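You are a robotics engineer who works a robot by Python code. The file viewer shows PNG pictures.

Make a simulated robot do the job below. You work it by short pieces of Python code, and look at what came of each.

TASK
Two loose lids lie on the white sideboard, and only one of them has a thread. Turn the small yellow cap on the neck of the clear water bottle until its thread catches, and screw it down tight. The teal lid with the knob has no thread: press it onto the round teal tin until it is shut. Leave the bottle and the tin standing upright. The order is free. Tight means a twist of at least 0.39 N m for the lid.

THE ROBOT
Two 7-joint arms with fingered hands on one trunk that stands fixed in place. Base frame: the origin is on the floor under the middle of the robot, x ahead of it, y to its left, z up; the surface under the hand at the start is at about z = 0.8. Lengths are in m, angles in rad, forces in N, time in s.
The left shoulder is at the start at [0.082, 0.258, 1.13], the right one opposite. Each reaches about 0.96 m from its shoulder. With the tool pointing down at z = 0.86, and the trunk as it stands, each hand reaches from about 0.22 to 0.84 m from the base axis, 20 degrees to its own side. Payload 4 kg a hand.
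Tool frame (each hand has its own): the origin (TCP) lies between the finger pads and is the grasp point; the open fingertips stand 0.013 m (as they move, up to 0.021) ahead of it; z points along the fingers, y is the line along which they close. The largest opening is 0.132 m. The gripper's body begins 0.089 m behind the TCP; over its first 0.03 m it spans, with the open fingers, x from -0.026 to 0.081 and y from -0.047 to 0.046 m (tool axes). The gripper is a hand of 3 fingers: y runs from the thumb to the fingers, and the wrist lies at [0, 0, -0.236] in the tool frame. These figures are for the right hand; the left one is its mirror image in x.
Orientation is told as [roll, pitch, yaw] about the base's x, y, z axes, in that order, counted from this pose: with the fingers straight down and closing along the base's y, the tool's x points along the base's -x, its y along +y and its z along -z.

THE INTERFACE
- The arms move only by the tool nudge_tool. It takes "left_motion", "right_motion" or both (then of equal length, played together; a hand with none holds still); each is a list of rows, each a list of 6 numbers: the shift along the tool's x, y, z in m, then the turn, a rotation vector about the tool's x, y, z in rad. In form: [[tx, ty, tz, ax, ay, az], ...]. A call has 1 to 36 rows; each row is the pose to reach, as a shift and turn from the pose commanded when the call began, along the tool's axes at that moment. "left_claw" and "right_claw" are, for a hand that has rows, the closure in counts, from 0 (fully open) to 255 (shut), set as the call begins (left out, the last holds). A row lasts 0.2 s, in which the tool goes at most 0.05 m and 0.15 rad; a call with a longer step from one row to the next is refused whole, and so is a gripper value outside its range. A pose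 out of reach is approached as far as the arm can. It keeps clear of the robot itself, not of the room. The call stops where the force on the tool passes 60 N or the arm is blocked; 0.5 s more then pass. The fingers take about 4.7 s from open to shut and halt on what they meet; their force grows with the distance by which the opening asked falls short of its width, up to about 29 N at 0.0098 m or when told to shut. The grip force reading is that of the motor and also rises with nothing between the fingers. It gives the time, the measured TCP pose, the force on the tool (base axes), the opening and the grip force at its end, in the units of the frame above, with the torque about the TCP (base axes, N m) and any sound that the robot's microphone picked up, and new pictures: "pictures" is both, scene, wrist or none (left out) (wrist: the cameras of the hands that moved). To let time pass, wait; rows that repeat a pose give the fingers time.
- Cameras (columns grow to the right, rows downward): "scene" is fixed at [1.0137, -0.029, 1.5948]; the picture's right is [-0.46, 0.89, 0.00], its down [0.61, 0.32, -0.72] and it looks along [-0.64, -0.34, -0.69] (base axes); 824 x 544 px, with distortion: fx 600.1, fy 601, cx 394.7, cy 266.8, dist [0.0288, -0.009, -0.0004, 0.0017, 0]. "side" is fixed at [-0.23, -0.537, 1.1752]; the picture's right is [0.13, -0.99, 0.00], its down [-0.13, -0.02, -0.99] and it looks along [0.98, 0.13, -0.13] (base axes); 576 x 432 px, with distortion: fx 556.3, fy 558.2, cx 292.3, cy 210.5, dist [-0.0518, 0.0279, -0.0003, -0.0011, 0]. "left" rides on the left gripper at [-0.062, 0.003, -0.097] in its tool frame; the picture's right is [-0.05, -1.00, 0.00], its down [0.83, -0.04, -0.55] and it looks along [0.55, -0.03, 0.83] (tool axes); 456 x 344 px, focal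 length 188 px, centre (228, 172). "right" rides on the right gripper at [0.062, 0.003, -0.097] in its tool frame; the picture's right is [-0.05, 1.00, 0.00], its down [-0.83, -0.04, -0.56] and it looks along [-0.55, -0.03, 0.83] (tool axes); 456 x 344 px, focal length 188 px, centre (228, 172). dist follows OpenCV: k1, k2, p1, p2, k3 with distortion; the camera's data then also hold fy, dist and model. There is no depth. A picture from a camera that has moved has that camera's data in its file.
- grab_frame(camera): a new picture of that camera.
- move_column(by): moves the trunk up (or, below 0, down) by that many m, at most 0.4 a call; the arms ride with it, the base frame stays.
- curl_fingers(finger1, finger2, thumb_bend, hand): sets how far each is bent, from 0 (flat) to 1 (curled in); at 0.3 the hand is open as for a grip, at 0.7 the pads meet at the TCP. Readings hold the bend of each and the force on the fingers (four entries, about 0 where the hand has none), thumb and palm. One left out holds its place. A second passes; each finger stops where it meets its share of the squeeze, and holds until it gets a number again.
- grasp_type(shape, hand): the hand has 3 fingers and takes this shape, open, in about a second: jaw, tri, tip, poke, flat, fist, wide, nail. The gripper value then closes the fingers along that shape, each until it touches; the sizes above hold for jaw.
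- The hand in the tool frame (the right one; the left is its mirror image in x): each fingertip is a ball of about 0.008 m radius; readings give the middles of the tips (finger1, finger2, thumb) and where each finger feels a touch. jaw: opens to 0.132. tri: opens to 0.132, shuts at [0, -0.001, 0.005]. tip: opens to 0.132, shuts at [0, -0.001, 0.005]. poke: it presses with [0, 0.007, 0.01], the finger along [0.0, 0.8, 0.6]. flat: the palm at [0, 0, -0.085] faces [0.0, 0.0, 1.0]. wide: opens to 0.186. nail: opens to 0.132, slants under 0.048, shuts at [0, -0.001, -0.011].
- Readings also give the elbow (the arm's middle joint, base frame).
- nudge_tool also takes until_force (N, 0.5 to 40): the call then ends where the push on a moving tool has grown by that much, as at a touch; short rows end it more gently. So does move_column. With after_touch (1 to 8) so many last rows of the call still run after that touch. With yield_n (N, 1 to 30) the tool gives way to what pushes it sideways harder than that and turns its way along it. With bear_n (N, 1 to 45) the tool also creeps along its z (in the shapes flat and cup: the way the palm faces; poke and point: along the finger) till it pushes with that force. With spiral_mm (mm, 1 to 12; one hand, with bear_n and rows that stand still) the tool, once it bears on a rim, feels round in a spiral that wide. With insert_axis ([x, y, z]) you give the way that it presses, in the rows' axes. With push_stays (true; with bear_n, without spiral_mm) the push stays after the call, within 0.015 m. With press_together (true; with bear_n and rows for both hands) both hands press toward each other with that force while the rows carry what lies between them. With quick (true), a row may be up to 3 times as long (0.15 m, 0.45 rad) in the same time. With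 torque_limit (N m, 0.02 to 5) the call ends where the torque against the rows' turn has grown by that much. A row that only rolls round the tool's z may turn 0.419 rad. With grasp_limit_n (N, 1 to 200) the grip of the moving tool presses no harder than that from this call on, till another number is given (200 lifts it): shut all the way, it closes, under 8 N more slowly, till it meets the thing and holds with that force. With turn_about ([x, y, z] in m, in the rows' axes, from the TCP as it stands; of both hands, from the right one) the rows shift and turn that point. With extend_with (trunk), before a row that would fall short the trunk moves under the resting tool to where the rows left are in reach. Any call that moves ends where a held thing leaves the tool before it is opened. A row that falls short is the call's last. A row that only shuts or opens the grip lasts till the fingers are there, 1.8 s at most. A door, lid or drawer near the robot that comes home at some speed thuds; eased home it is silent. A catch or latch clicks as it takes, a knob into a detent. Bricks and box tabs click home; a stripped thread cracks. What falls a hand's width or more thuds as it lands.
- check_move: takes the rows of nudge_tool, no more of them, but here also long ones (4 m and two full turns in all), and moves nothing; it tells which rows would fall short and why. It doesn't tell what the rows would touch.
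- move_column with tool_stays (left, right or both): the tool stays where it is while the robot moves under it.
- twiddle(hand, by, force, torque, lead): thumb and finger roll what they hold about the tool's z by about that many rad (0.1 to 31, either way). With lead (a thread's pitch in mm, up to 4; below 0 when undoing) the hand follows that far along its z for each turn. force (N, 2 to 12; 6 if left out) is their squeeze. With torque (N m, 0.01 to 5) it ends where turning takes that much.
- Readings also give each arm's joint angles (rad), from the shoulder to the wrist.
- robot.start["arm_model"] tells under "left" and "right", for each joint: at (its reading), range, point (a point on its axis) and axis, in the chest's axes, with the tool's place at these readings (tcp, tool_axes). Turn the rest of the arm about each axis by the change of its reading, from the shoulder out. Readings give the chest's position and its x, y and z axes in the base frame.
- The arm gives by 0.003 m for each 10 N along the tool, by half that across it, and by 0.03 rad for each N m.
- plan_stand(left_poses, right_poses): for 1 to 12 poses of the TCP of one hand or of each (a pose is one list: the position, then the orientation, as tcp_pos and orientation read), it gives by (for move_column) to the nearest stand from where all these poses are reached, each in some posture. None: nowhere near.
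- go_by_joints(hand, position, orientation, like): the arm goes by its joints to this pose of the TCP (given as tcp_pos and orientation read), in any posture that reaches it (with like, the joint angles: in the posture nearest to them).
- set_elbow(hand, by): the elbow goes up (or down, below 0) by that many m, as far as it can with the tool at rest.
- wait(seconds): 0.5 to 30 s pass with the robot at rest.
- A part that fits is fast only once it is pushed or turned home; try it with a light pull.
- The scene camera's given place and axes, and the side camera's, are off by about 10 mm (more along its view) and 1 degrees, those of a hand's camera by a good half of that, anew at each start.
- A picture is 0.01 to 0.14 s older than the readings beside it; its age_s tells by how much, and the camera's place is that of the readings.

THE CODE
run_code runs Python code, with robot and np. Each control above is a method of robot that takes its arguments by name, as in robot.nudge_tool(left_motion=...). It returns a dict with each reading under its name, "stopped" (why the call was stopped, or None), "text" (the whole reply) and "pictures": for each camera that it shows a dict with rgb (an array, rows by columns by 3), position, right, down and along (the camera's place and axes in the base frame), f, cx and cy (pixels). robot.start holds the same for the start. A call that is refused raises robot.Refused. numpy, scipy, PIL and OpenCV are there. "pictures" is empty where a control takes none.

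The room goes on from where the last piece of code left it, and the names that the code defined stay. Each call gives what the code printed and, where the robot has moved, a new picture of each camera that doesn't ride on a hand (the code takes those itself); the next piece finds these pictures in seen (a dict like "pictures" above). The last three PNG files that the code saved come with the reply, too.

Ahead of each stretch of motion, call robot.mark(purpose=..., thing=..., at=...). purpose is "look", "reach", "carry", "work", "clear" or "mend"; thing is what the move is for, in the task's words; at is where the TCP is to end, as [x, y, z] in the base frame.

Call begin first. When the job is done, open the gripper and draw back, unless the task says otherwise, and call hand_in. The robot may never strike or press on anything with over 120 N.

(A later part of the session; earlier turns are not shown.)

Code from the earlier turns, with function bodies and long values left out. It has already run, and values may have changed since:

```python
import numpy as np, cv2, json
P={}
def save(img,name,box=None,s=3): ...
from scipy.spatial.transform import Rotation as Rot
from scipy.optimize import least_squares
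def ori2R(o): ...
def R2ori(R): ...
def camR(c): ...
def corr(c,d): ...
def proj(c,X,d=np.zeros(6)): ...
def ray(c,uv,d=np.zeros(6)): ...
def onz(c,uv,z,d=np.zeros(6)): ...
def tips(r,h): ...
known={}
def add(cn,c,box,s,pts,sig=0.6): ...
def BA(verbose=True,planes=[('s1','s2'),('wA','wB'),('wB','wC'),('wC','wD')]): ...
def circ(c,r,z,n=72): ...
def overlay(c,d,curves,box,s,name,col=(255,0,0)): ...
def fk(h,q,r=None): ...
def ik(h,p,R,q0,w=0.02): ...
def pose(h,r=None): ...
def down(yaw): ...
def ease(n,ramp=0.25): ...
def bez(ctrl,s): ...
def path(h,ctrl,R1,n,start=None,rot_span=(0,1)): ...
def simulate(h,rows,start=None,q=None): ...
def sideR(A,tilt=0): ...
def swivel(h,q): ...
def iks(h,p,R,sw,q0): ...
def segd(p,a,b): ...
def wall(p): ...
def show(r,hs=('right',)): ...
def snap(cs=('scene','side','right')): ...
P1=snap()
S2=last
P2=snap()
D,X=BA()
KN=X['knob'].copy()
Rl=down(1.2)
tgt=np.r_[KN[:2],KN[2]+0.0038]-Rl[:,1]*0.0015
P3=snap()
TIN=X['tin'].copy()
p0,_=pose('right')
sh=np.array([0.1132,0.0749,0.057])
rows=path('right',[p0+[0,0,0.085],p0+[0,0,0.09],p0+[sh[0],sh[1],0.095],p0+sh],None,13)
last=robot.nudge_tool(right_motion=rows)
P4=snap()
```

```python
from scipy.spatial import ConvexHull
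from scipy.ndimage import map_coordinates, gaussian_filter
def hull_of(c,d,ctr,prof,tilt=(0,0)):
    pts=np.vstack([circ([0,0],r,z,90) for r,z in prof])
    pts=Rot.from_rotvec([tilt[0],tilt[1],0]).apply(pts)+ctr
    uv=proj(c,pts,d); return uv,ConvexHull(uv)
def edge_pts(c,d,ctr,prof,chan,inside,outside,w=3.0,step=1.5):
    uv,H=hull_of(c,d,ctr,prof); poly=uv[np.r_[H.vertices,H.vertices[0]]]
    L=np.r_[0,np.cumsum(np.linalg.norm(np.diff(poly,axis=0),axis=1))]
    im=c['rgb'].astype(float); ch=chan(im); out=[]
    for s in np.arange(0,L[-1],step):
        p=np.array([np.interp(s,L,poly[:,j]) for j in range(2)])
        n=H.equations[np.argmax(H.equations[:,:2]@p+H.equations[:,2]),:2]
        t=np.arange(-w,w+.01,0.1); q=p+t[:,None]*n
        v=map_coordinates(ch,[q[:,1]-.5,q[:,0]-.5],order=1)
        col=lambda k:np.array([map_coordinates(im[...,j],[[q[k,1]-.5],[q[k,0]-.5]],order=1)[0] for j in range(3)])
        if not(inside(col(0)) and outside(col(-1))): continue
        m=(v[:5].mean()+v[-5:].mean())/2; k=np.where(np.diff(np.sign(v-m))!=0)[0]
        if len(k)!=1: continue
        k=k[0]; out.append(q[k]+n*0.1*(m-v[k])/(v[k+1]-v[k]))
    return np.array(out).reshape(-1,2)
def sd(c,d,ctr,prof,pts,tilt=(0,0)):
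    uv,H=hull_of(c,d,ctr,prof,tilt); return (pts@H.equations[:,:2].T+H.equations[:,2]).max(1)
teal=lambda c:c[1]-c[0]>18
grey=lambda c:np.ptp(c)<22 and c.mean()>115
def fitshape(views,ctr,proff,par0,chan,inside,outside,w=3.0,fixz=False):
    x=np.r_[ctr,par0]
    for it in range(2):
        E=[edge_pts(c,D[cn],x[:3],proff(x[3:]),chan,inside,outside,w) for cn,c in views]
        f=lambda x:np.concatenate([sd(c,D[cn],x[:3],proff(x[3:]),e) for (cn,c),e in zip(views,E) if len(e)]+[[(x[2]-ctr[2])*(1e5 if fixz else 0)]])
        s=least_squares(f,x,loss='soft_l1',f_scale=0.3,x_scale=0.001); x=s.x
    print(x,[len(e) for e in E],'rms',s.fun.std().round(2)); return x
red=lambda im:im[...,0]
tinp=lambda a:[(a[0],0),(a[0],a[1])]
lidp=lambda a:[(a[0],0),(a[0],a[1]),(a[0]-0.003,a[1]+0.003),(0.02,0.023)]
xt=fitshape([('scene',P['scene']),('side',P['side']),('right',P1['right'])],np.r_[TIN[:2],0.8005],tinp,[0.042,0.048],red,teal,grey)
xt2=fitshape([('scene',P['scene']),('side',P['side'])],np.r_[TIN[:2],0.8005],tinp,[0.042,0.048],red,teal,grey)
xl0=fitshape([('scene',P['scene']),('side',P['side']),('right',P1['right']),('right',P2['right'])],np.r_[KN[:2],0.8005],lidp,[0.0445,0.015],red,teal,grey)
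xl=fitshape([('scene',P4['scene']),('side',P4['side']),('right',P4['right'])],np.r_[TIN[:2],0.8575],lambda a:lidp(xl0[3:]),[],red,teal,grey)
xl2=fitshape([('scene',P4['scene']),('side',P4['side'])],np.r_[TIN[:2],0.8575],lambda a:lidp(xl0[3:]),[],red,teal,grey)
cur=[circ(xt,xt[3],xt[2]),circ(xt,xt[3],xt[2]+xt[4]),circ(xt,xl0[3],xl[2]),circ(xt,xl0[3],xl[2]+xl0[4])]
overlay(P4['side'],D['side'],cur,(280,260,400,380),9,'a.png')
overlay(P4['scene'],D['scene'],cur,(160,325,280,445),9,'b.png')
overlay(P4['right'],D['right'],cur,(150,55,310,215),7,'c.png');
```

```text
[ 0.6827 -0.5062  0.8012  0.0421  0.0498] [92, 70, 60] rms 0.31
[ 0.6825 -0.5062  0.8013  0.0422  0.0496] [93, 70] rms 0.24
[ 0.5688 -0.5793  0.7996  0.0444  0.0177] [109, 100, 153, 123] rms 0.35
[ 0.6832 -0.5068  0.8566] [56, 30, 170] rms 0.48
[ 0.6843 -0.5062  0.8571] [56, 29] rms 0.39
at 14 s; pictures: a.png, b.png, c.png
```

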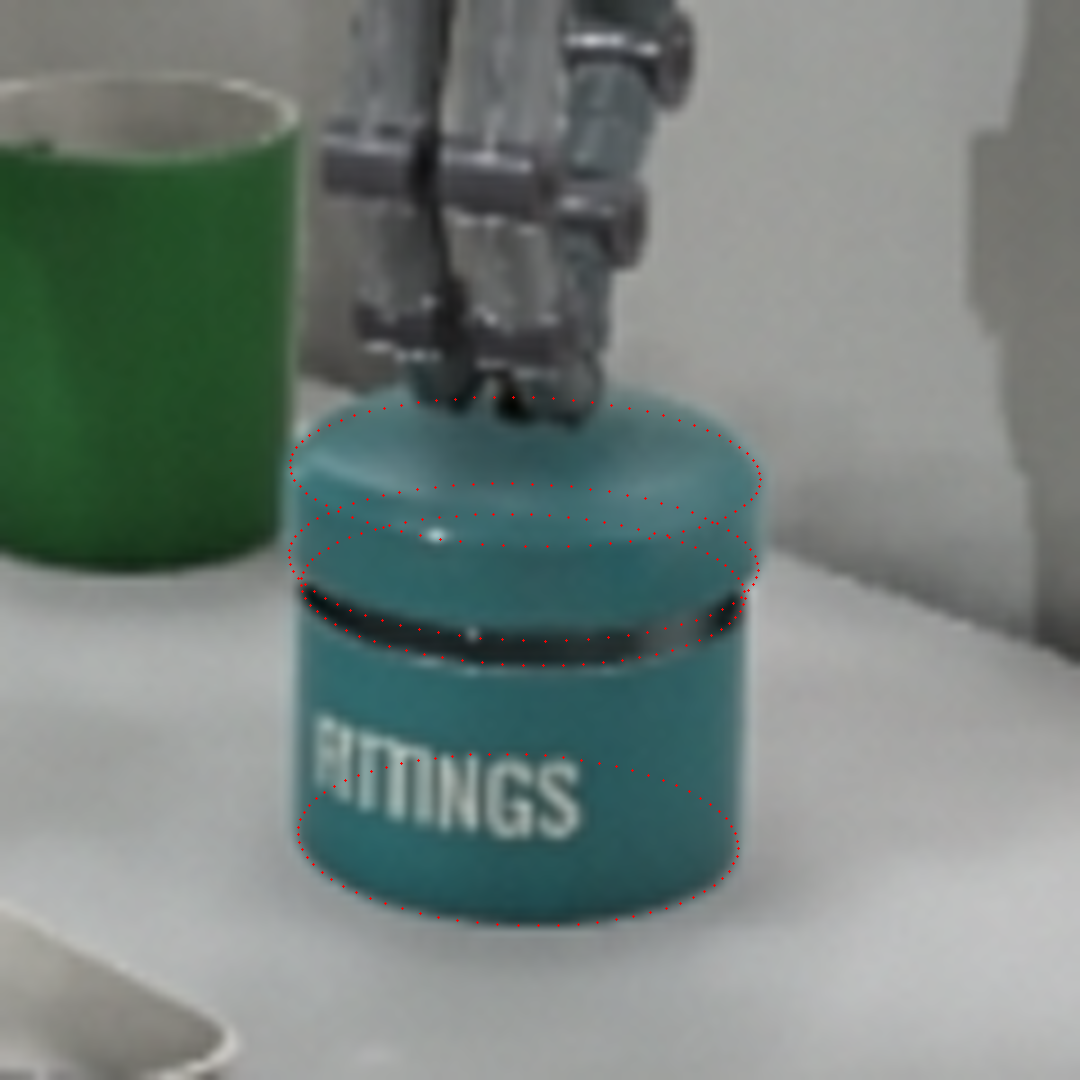

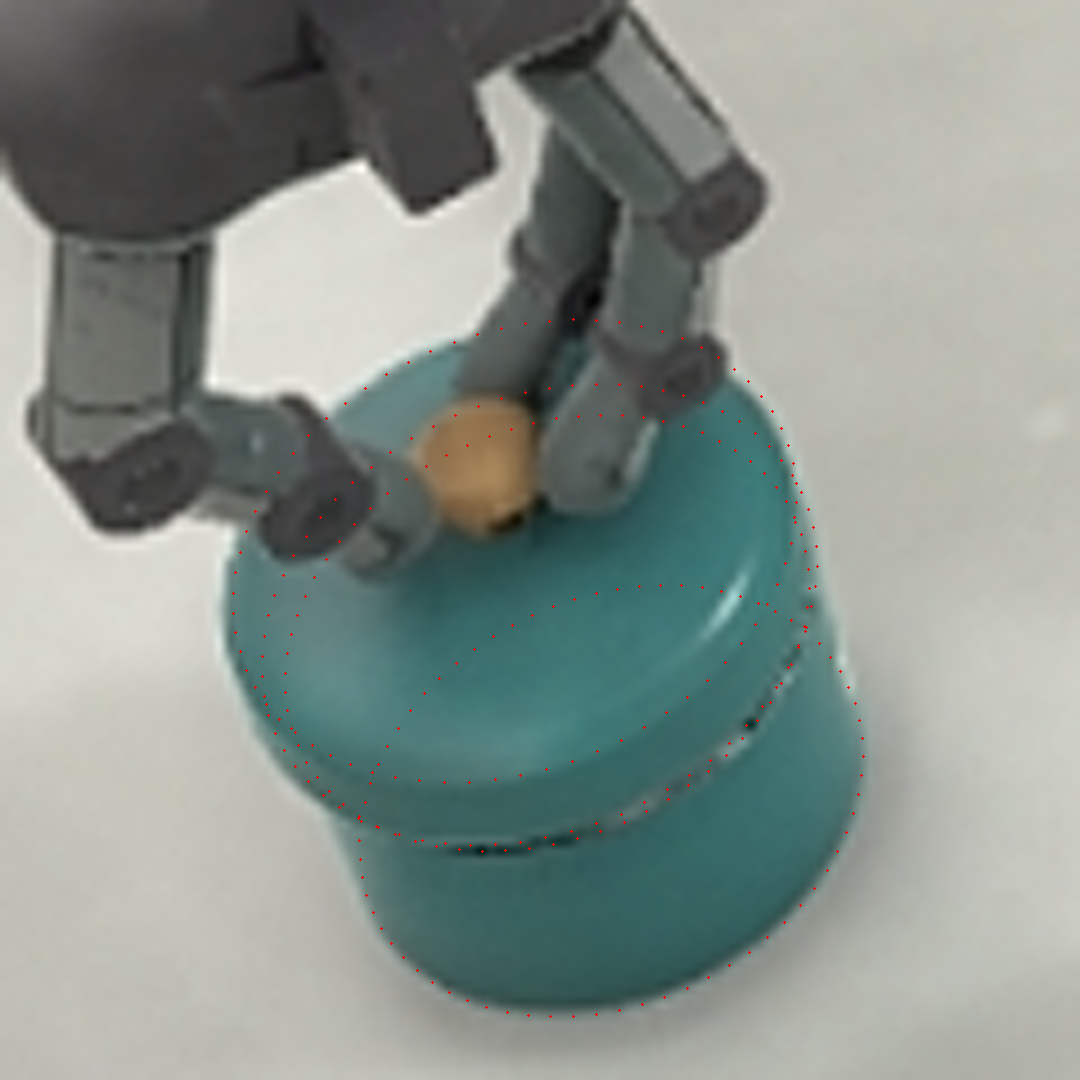

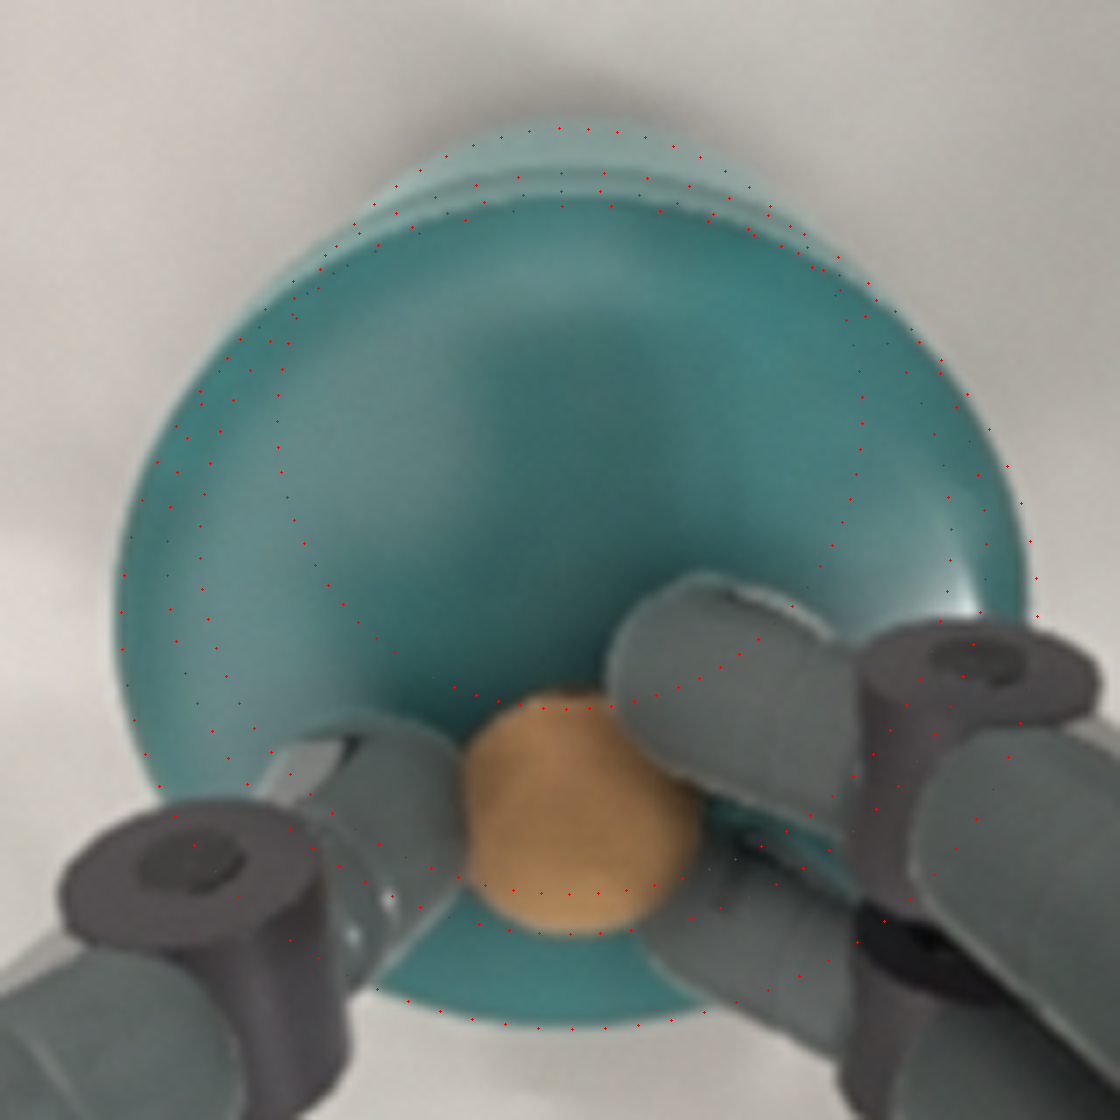

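```python
p0,Ra=pose('right')
robot.mark(purpose='work',thing='teal lid with the knob',at=(p0+[-0.001,0,-0.022]).tolist())
def rel(h,ds):
    Ra=pose(h)[1]; return [list(np.array(d)@Ra)+[0,0,0] for d in ds]
rows=rel('right',[[-0.001,0.0001,-0.002*k] for k in range(1,15)])
last=robot.nudge_tool(right_motion=rows,until_force=5)
print(last['text'])
S5=last; P5=snap()
save(P5['right']['rgb'],'a.png',s=3)
save(P5['side']['rgb'],'b.png',box=(280,260,400,380),s=9)
save(P5['scene']['rgb'],'c.png',box=(160,325,280,445),s=9)
```

```text
time: 16.9
left_tcp_pos: [0.4885, -0.0388, 1.1984]
left_orientation: [0.002, 0.001, -0.001]
left_ft_force: [0.1, -0.9, 0.6]
left_moment: [0.01, 0.02, -0.01]
left_gripper_width: 0.1321
left_grip_force: 0.1
left_shape: jaw
left_bend: [0.3, 0.3, 0.3]
left_finger forces: [0.1, 0.0, 0.0, 0.0, 0.0, 0.1]
left_fingertips: [[-0.012, 0.0739, 0.0046], [0.0131, 0.0733, 0.0054], [-0.0004, -0.0749, 0.0035]]
left_joint angles: [2.292, 0.197, -1.44, 1.248, -1.154, 1.923, -0.414]
left_elbow: [0.3784, 0.2907, 1.2988]
right_tcp_pos: [0.6813, -0.5059, 0.8794]
right_orientation: [-0.002, 0.003, 1.2]
right_ft_force: [-0.6, 0.5, -0.4]
right_moment: [-0.01, -0.01, 0.0]
right_gripper_width: 0.0116
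right_grip_force: 16.2
right_shape: jaw
right_bend: [0.69, 0.67, 0.65]
right_finger forces: [6.5, 8.4, 0.0, 0.1, 14.1, 0.0]
right_fingertips: [[0.0117, 0.0105, 0.0047], [-0.0114, 0.0132, 0.0052], [-0.0003, -0.0157, 0.004]]
right_touch: [[0.0068, 0.0073, 0.0054], [-0.0086, 0.0081, 0.0059], [-0.0001, -0.0099, 0.0056]]
right_joint angles: [2.004, 0.937, -2.016, 0.923, -1.309, 1.428, 0.311]
right_elbow: [0.3035, -0.5152, 1.1661]
right joints allow a turn about the tool's z of: [2.618, -3.316]
trunk travel left (down, up): [-0.17, 0.291]
chest position: [0.049, -0.0023, 1.136]
chest axes: [[0.9753, 0.0005, -0.221], [0.0, 1.0, 0.002], [0.221, -0.002, 0.9753]]
heard: snap
stopped in row 13 (right hand): the force on the tool changed by as much as was asked; the commanded pose now lies on the row's line, as far along as the tool got
at 17 s; pictures: scene, side, a.png, b.png, c.png
```

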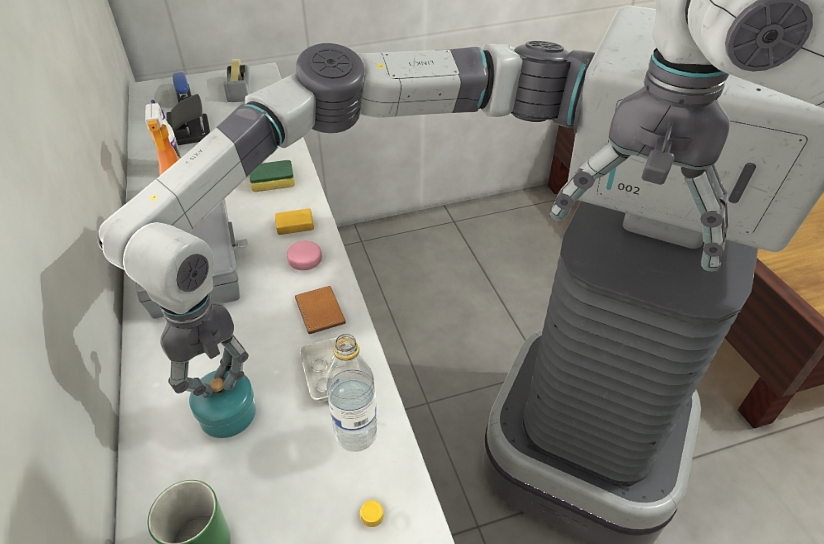

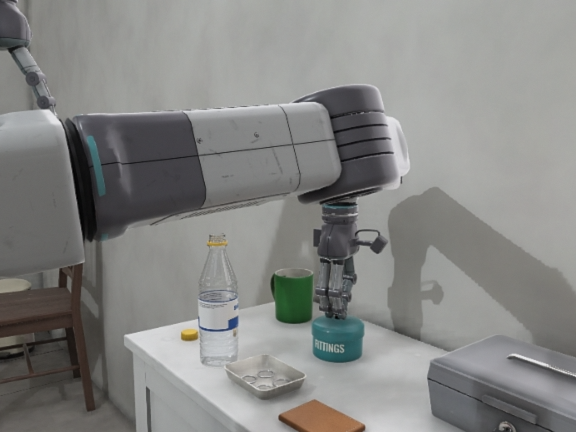

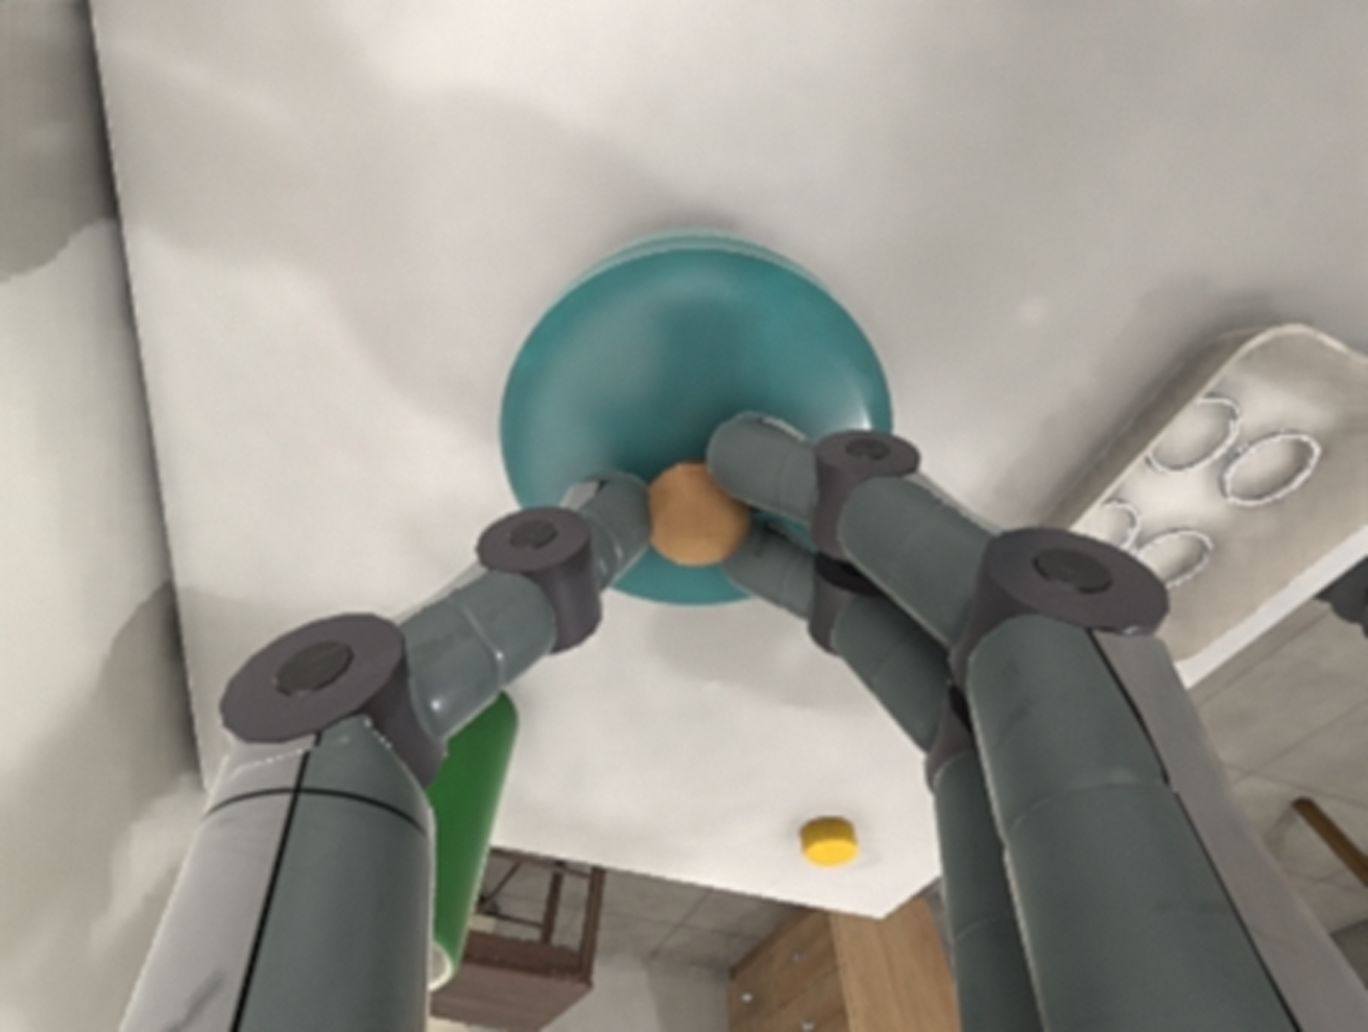

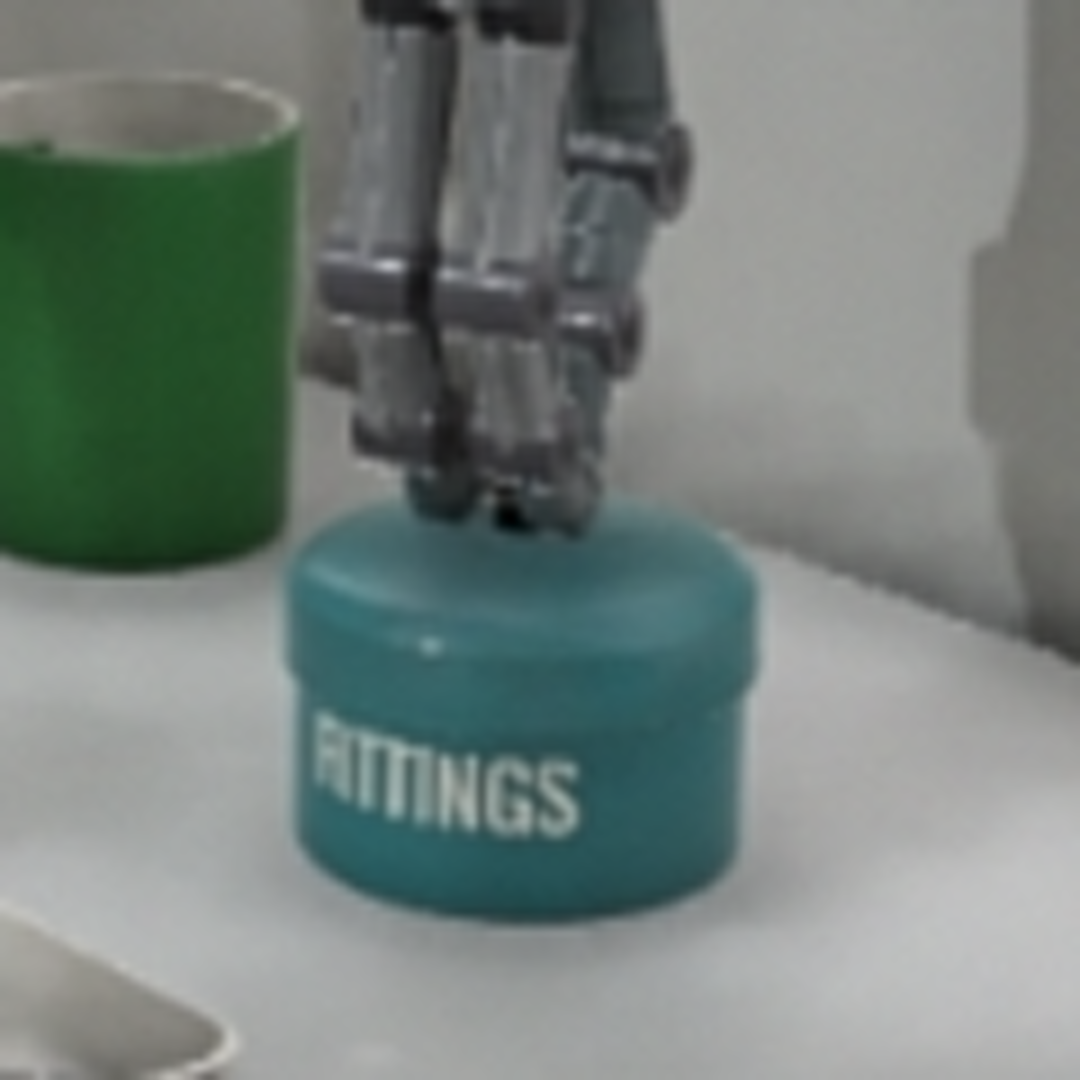

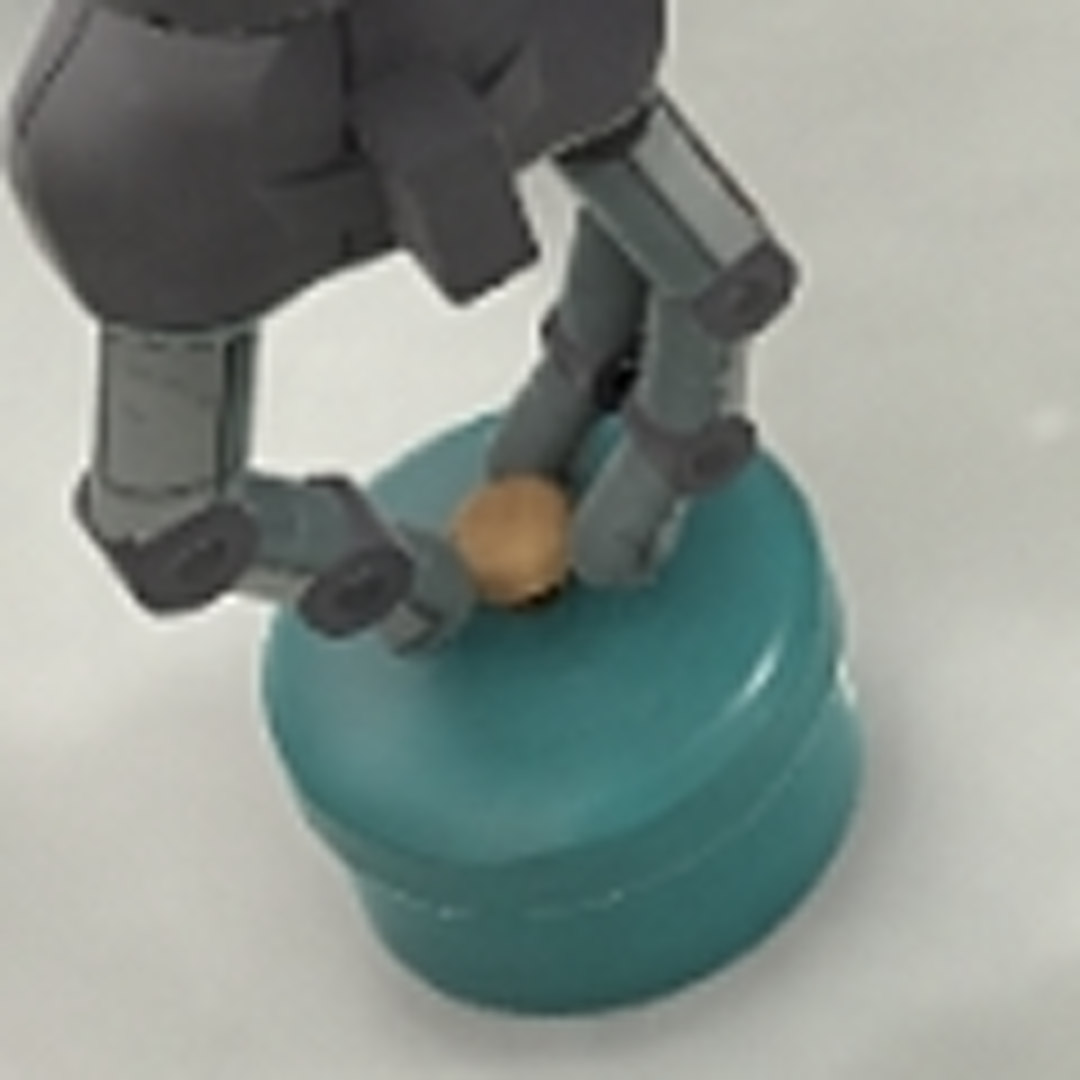

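```python
def tail(r):
    return [l for l in r['text'].split('\n') if not l.startswith(('left_','right_','chest','trunk','time'))]
last=robot.nudge_tool(right_motion=[[0,0,z,0,0,0] for z in (0.0015,0.003,0.0045,0.0055,0.0055)])
show(last); print(tail(last))
S6=last; P6=snap()
for PP in (P5,P6):
    fitshape([('scene',PP['scene']),('side',PP['side']),('right',PP['right'])],np.r_[TIN[:2],0.835],lambda a:lidp(xl0[3:]),[],red,teal,grey)
save(P6['right']['rgb'],'a.png',s=2)
save(P6['side']['rgb'],'b.png',box=(280,260,400,380),s=9)
```

```text
t 17.9 stopped: None
right {'tcp_pos': [0.6817, -0.5055, 0.878], 'orientation': [-0.007, -0.001, 1.2], 'ft_force': [0.1, -2.1, 9.0], 'moment': [-0.02, -0.04, 0.02], 'gripper_width': 0.0121, 'grip_force': 15.9, 'shape': 'jaw', 'bend': [0.69, 0.67, 0.65], 'finger forces': [8.5, 9.8, 0.0, 0.0, 18.4, 0.0], 'fingertips': [[0.0117, 0.0105, 0.0047], [-0.0114, 0.0132, 0.0052], [-0.0003, -0.0157, 0.004]], 'touch': [[0.0071, 0.0071, 0.005], [-0.0081, 0.008, 0.0052], [0.0006, -0.0089, 0.006]], 'joint angles': [1.997, 0.935, -2.014, 0.918, -1.307, 1.421, 0.309], 'elbow': [0.3039, -0.5162, 1.1584]}
{"right joints allow a turn about the tool's z of": [2.618, -3.316], 'trunk travel left (down, up)': [-0.17, 0.291], 'chest position': [0.0466, -0.0019, 1.1368]}
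["right joints allow a turn about the tool's z of: [2.618, -3.316]"]
[ 0.6825 -0.5071  0.8345] [54, 51, 182] rms 0.51
[ 0.682  -0.506   0.8353] [53, 53, 187] rms 0.53
at 18 s; pictures: scene, side, a.png, b.png
```

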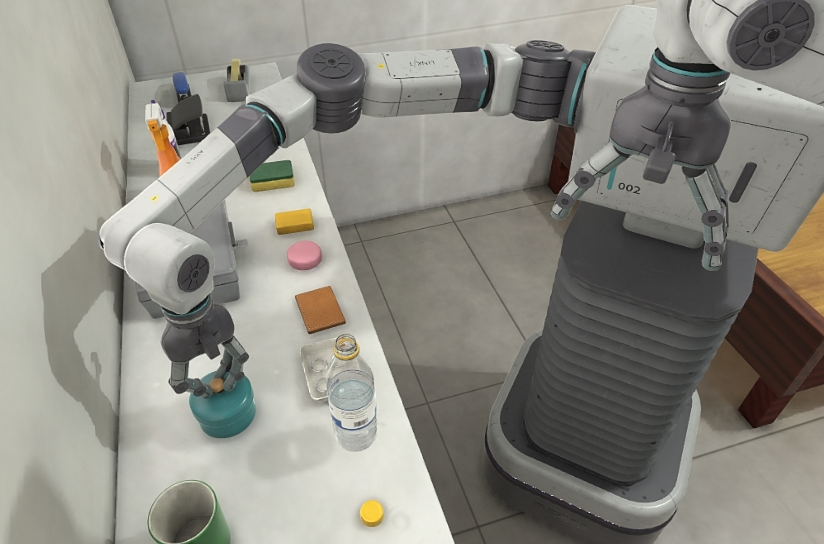

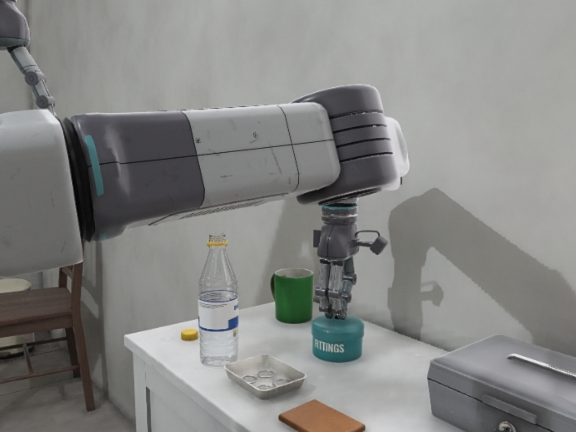

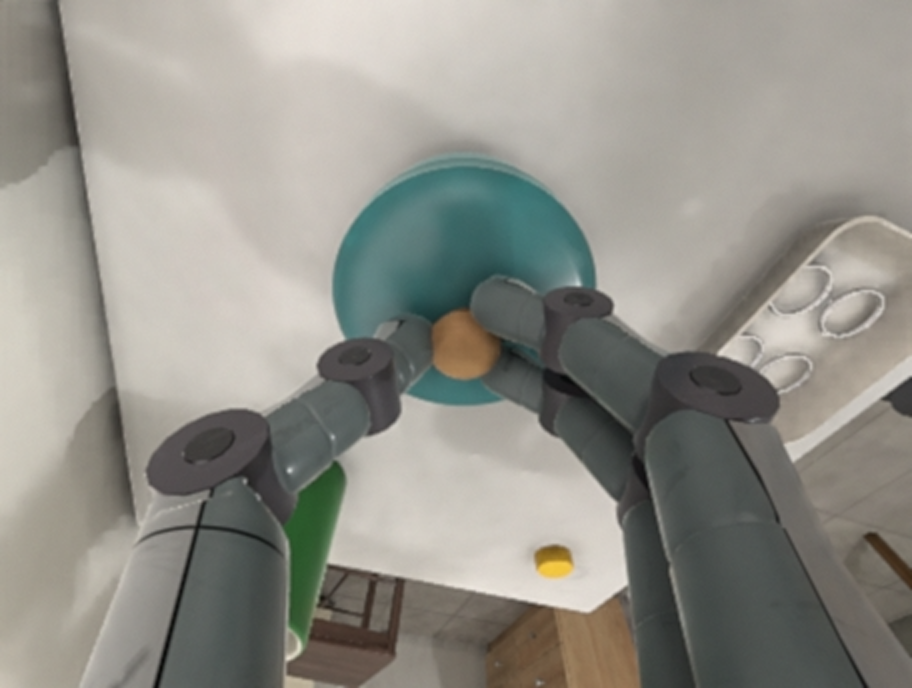

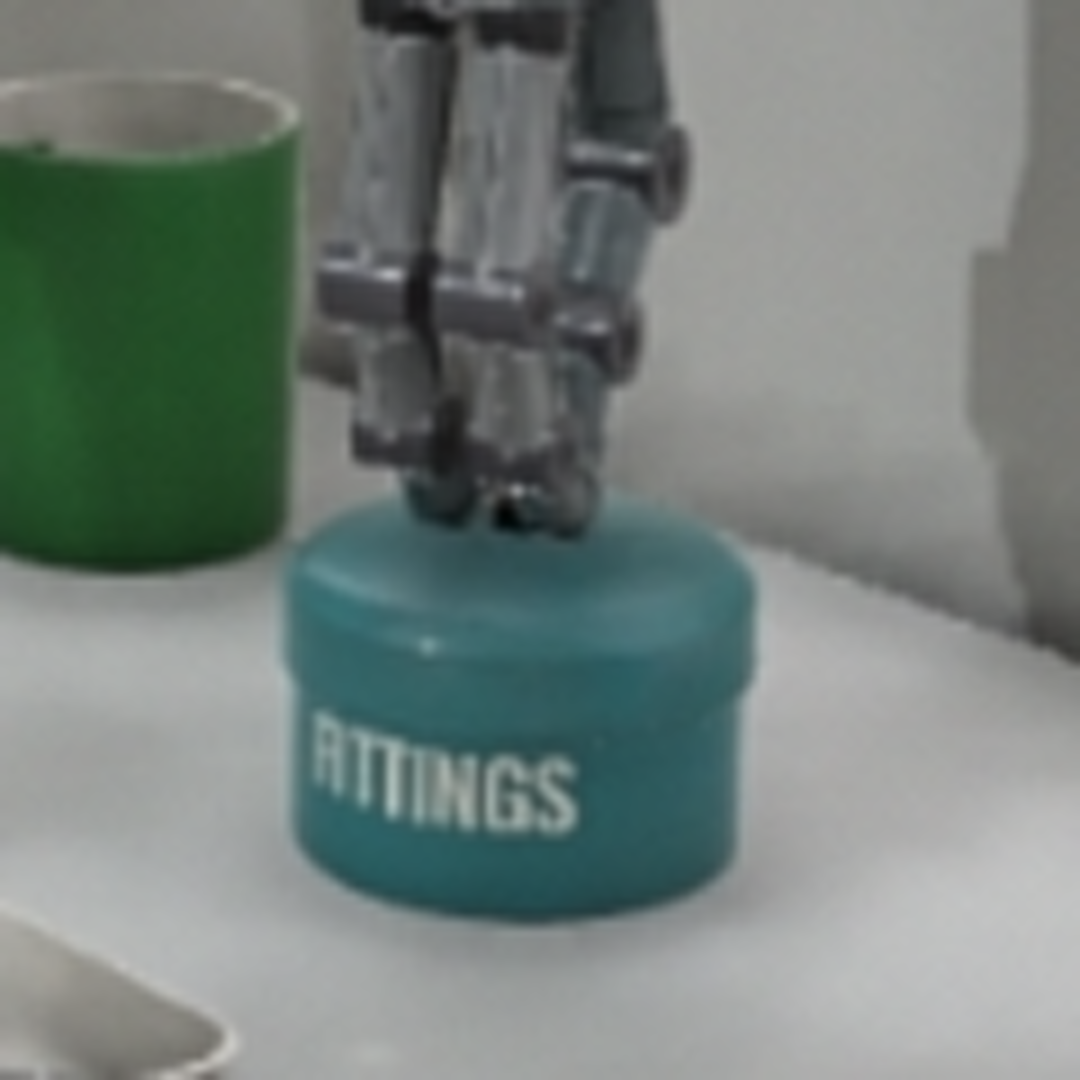

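```python
robot.mark(purpose='work',thing='teal lid with the knob',at=[0.6815,-0.5057,0.883])
last=robot.nudge_tool(right_motion=[[0,0,-z,0,0,0] for z in (0.004,0.007,0.0095)])
show(last); print(tail(last))
S7=last; P7=snap()
def pair(a,b,box,s,name):
    save(np.hstack([x['rgb'][box[1]:box[3],box[0]:box[2]] for x in (a,b)]),name,s=s)
pair(P6['side'],P7['side'],(300,290,380,375),9,'a.png')
pair(P6['scene'],P7['scene'],(180,360,265,445),8,'b.png')
```

```text
t 19.0 stopped: None
right {'tcp_pos': [0.6815, -0.505, 0.8836], 'orientation': [-0.002, 0.002, 1.202], 'ft_force': [0.3, -0.2, 0.4], 'moment': [-0.02, 0.02, -0.01], 'gripper_width': 0.0121, 'grip_force': 15.9, 'shape': 'jaw', 'bend': [0.69, 0.67, 0.65], 'finger forces': [6.6, 9.7, 0.0, 0.0, 13.6, 0.0], 'fingertips': [[0.0116, 0.0111, 0.0041], [-0.0114, 0.0132, 0.0052], [-0.0003, -0.0157, 0.004]], 'touch': [[0.0067, 0.007, 0.0065], [-0.0081, 0.0079, 0.0059], [-0.0003, -0.0101, 0.0054]], 'joint angles': [2.007, 0.937, -2.011, 0.92, -1.311, 1.436, 0.309], 'elbow': [0.3012, -0.5144, 1.1647]}
{"right joints allow a turn about the tool's z of": [2.618, -3.316], 'trunk travel left (down, up)': [-0.17, 0.291], 'chest position': [0.048, -0.0029, 1.1363], 'heard': 'pop'}
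["right joints allow a turn about the tool's z of: [2.618, -3.316]", 'heard: pop']
at 19 s; pictures: scene, side, a.png, b.png
```

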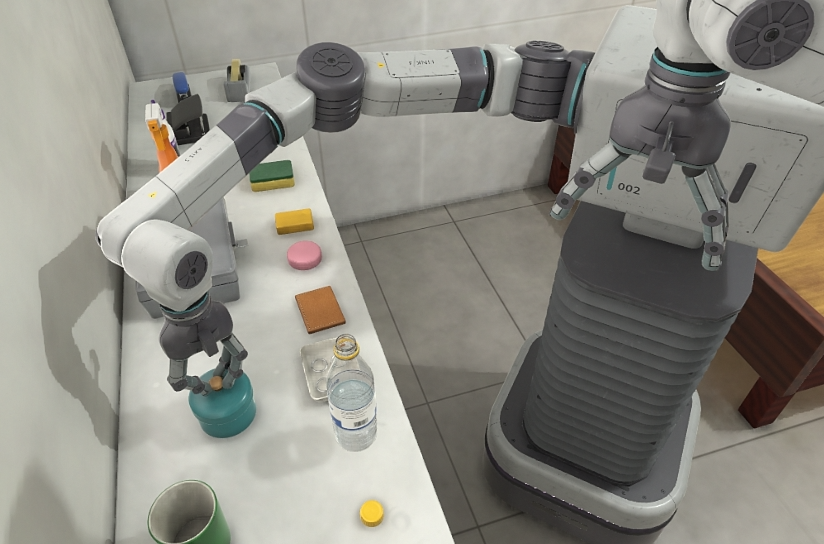

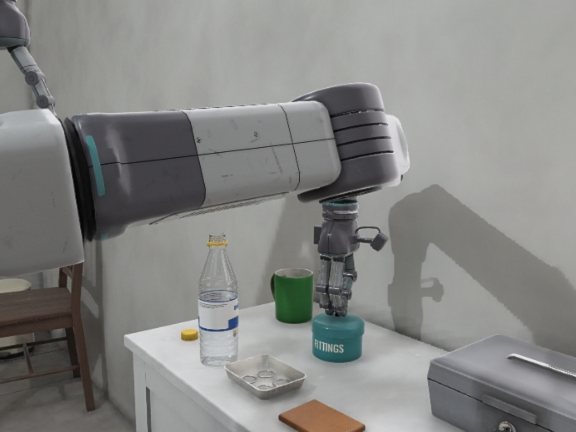

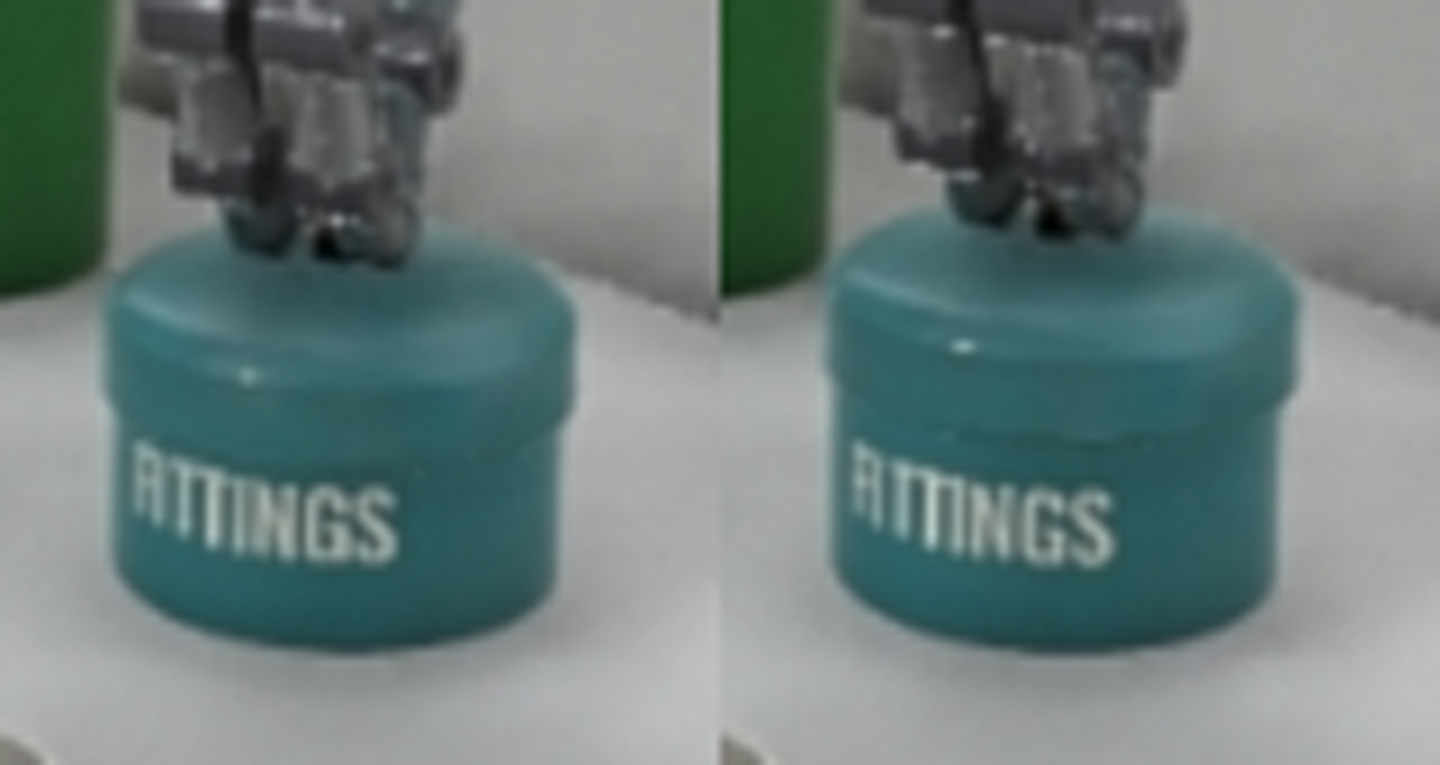

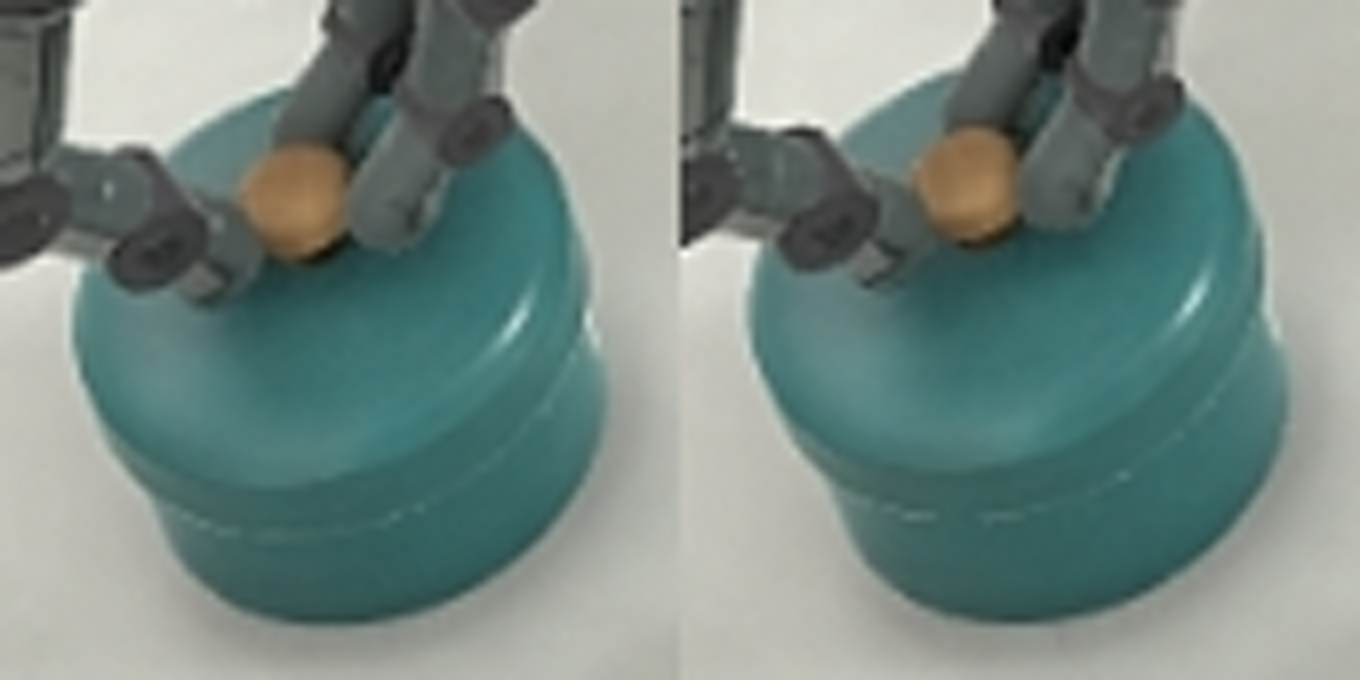

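```python
robot.mark(purpose='mend',thing='teal lid with the knob',at=[0.6815,-0.5055,0.901])
last=robot.nudge_tool(right_motion=[[0,0,-z,0,0,0] for z in (0.004,0.010,0.015,0.018)])
show(last); print(tail(last))
S8=last; P8=snap()
pair(P4['side'],P8['side'],(300,290,380,375),9,'a.png')
pair(P4['scene'],P8['scene'],(180,360,265,445),8,'b.png')
for PP in (P4,P8):
    fitshape([('scene',PP['scene']),('side',PP['side'])],np.r_[TIN[:2],0.8575],lambda a:lidp(xl0[3:]),[],red,teal,grey)
    fitshape([('scene',PP['scene']),('side',PP['side'])],np.r_[TIN[:2],0.8013],lambda a:tinp(xt2[3:]),[],red,teal,grey,fixz=True)
```

```text
t 20.1 stopped: None
right {'tcp_pos': [0.6803, -0.5053, 0.9008], 'orientation': [-0.002, 0.003, 1.202], 'ft_force': [1.3, 0.2, -0.5], 'moment': [-0.02, 0.01, 0.02], 'gripper_width': 0.0121, 'grip_force': 16.1, 'shape': 'jaw', 'bend': [0.69, 0.67, 0.65], 'finger forces': [6.6, 9.6, 0.0, 0.0, 13.7, 0.0], 'fingertips': [[0.0116, 0.0111, 0.0041], [-0.0114, 0.0132, 0.0052], [-0.0003, -0.0157, 0.004]], 'touch': [[0.0075, 0.0069, 0.0062], [-0.0086, 0.0083, 0.006], [-0.0001, -0.0094, 0.006]], 'joint angles': [2.033, 0.939, -2.004, 0.923, -1.319, 1.468, 0.312], 'elbow': [0.2992, -0.5147, 1.1719]}
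{"right joints allow a turn about the tool's z of": [2.618, -3.316], 'trunk travel left (down, up)': [-0.17, 0.291], 'chest position': [0.0481, -0.0029, 1.1364]}
["right joints allow a turn about the tool's z of: [2.618, -3.316]"]
[ 0.6843 -0.5062  0.8571] [56, 29] rms 0.39
[ 0.6825 -0.5062  0.8013] [85, 74] rms 0.43
[ 0.6822 -0.5058  0.8563] [55, 31] rms 0.44
[ 0.683  -0.5055  0.8013] [86, 74] rms 0.46
at 20 s; pictures: scene, side, a.png, b.png
```

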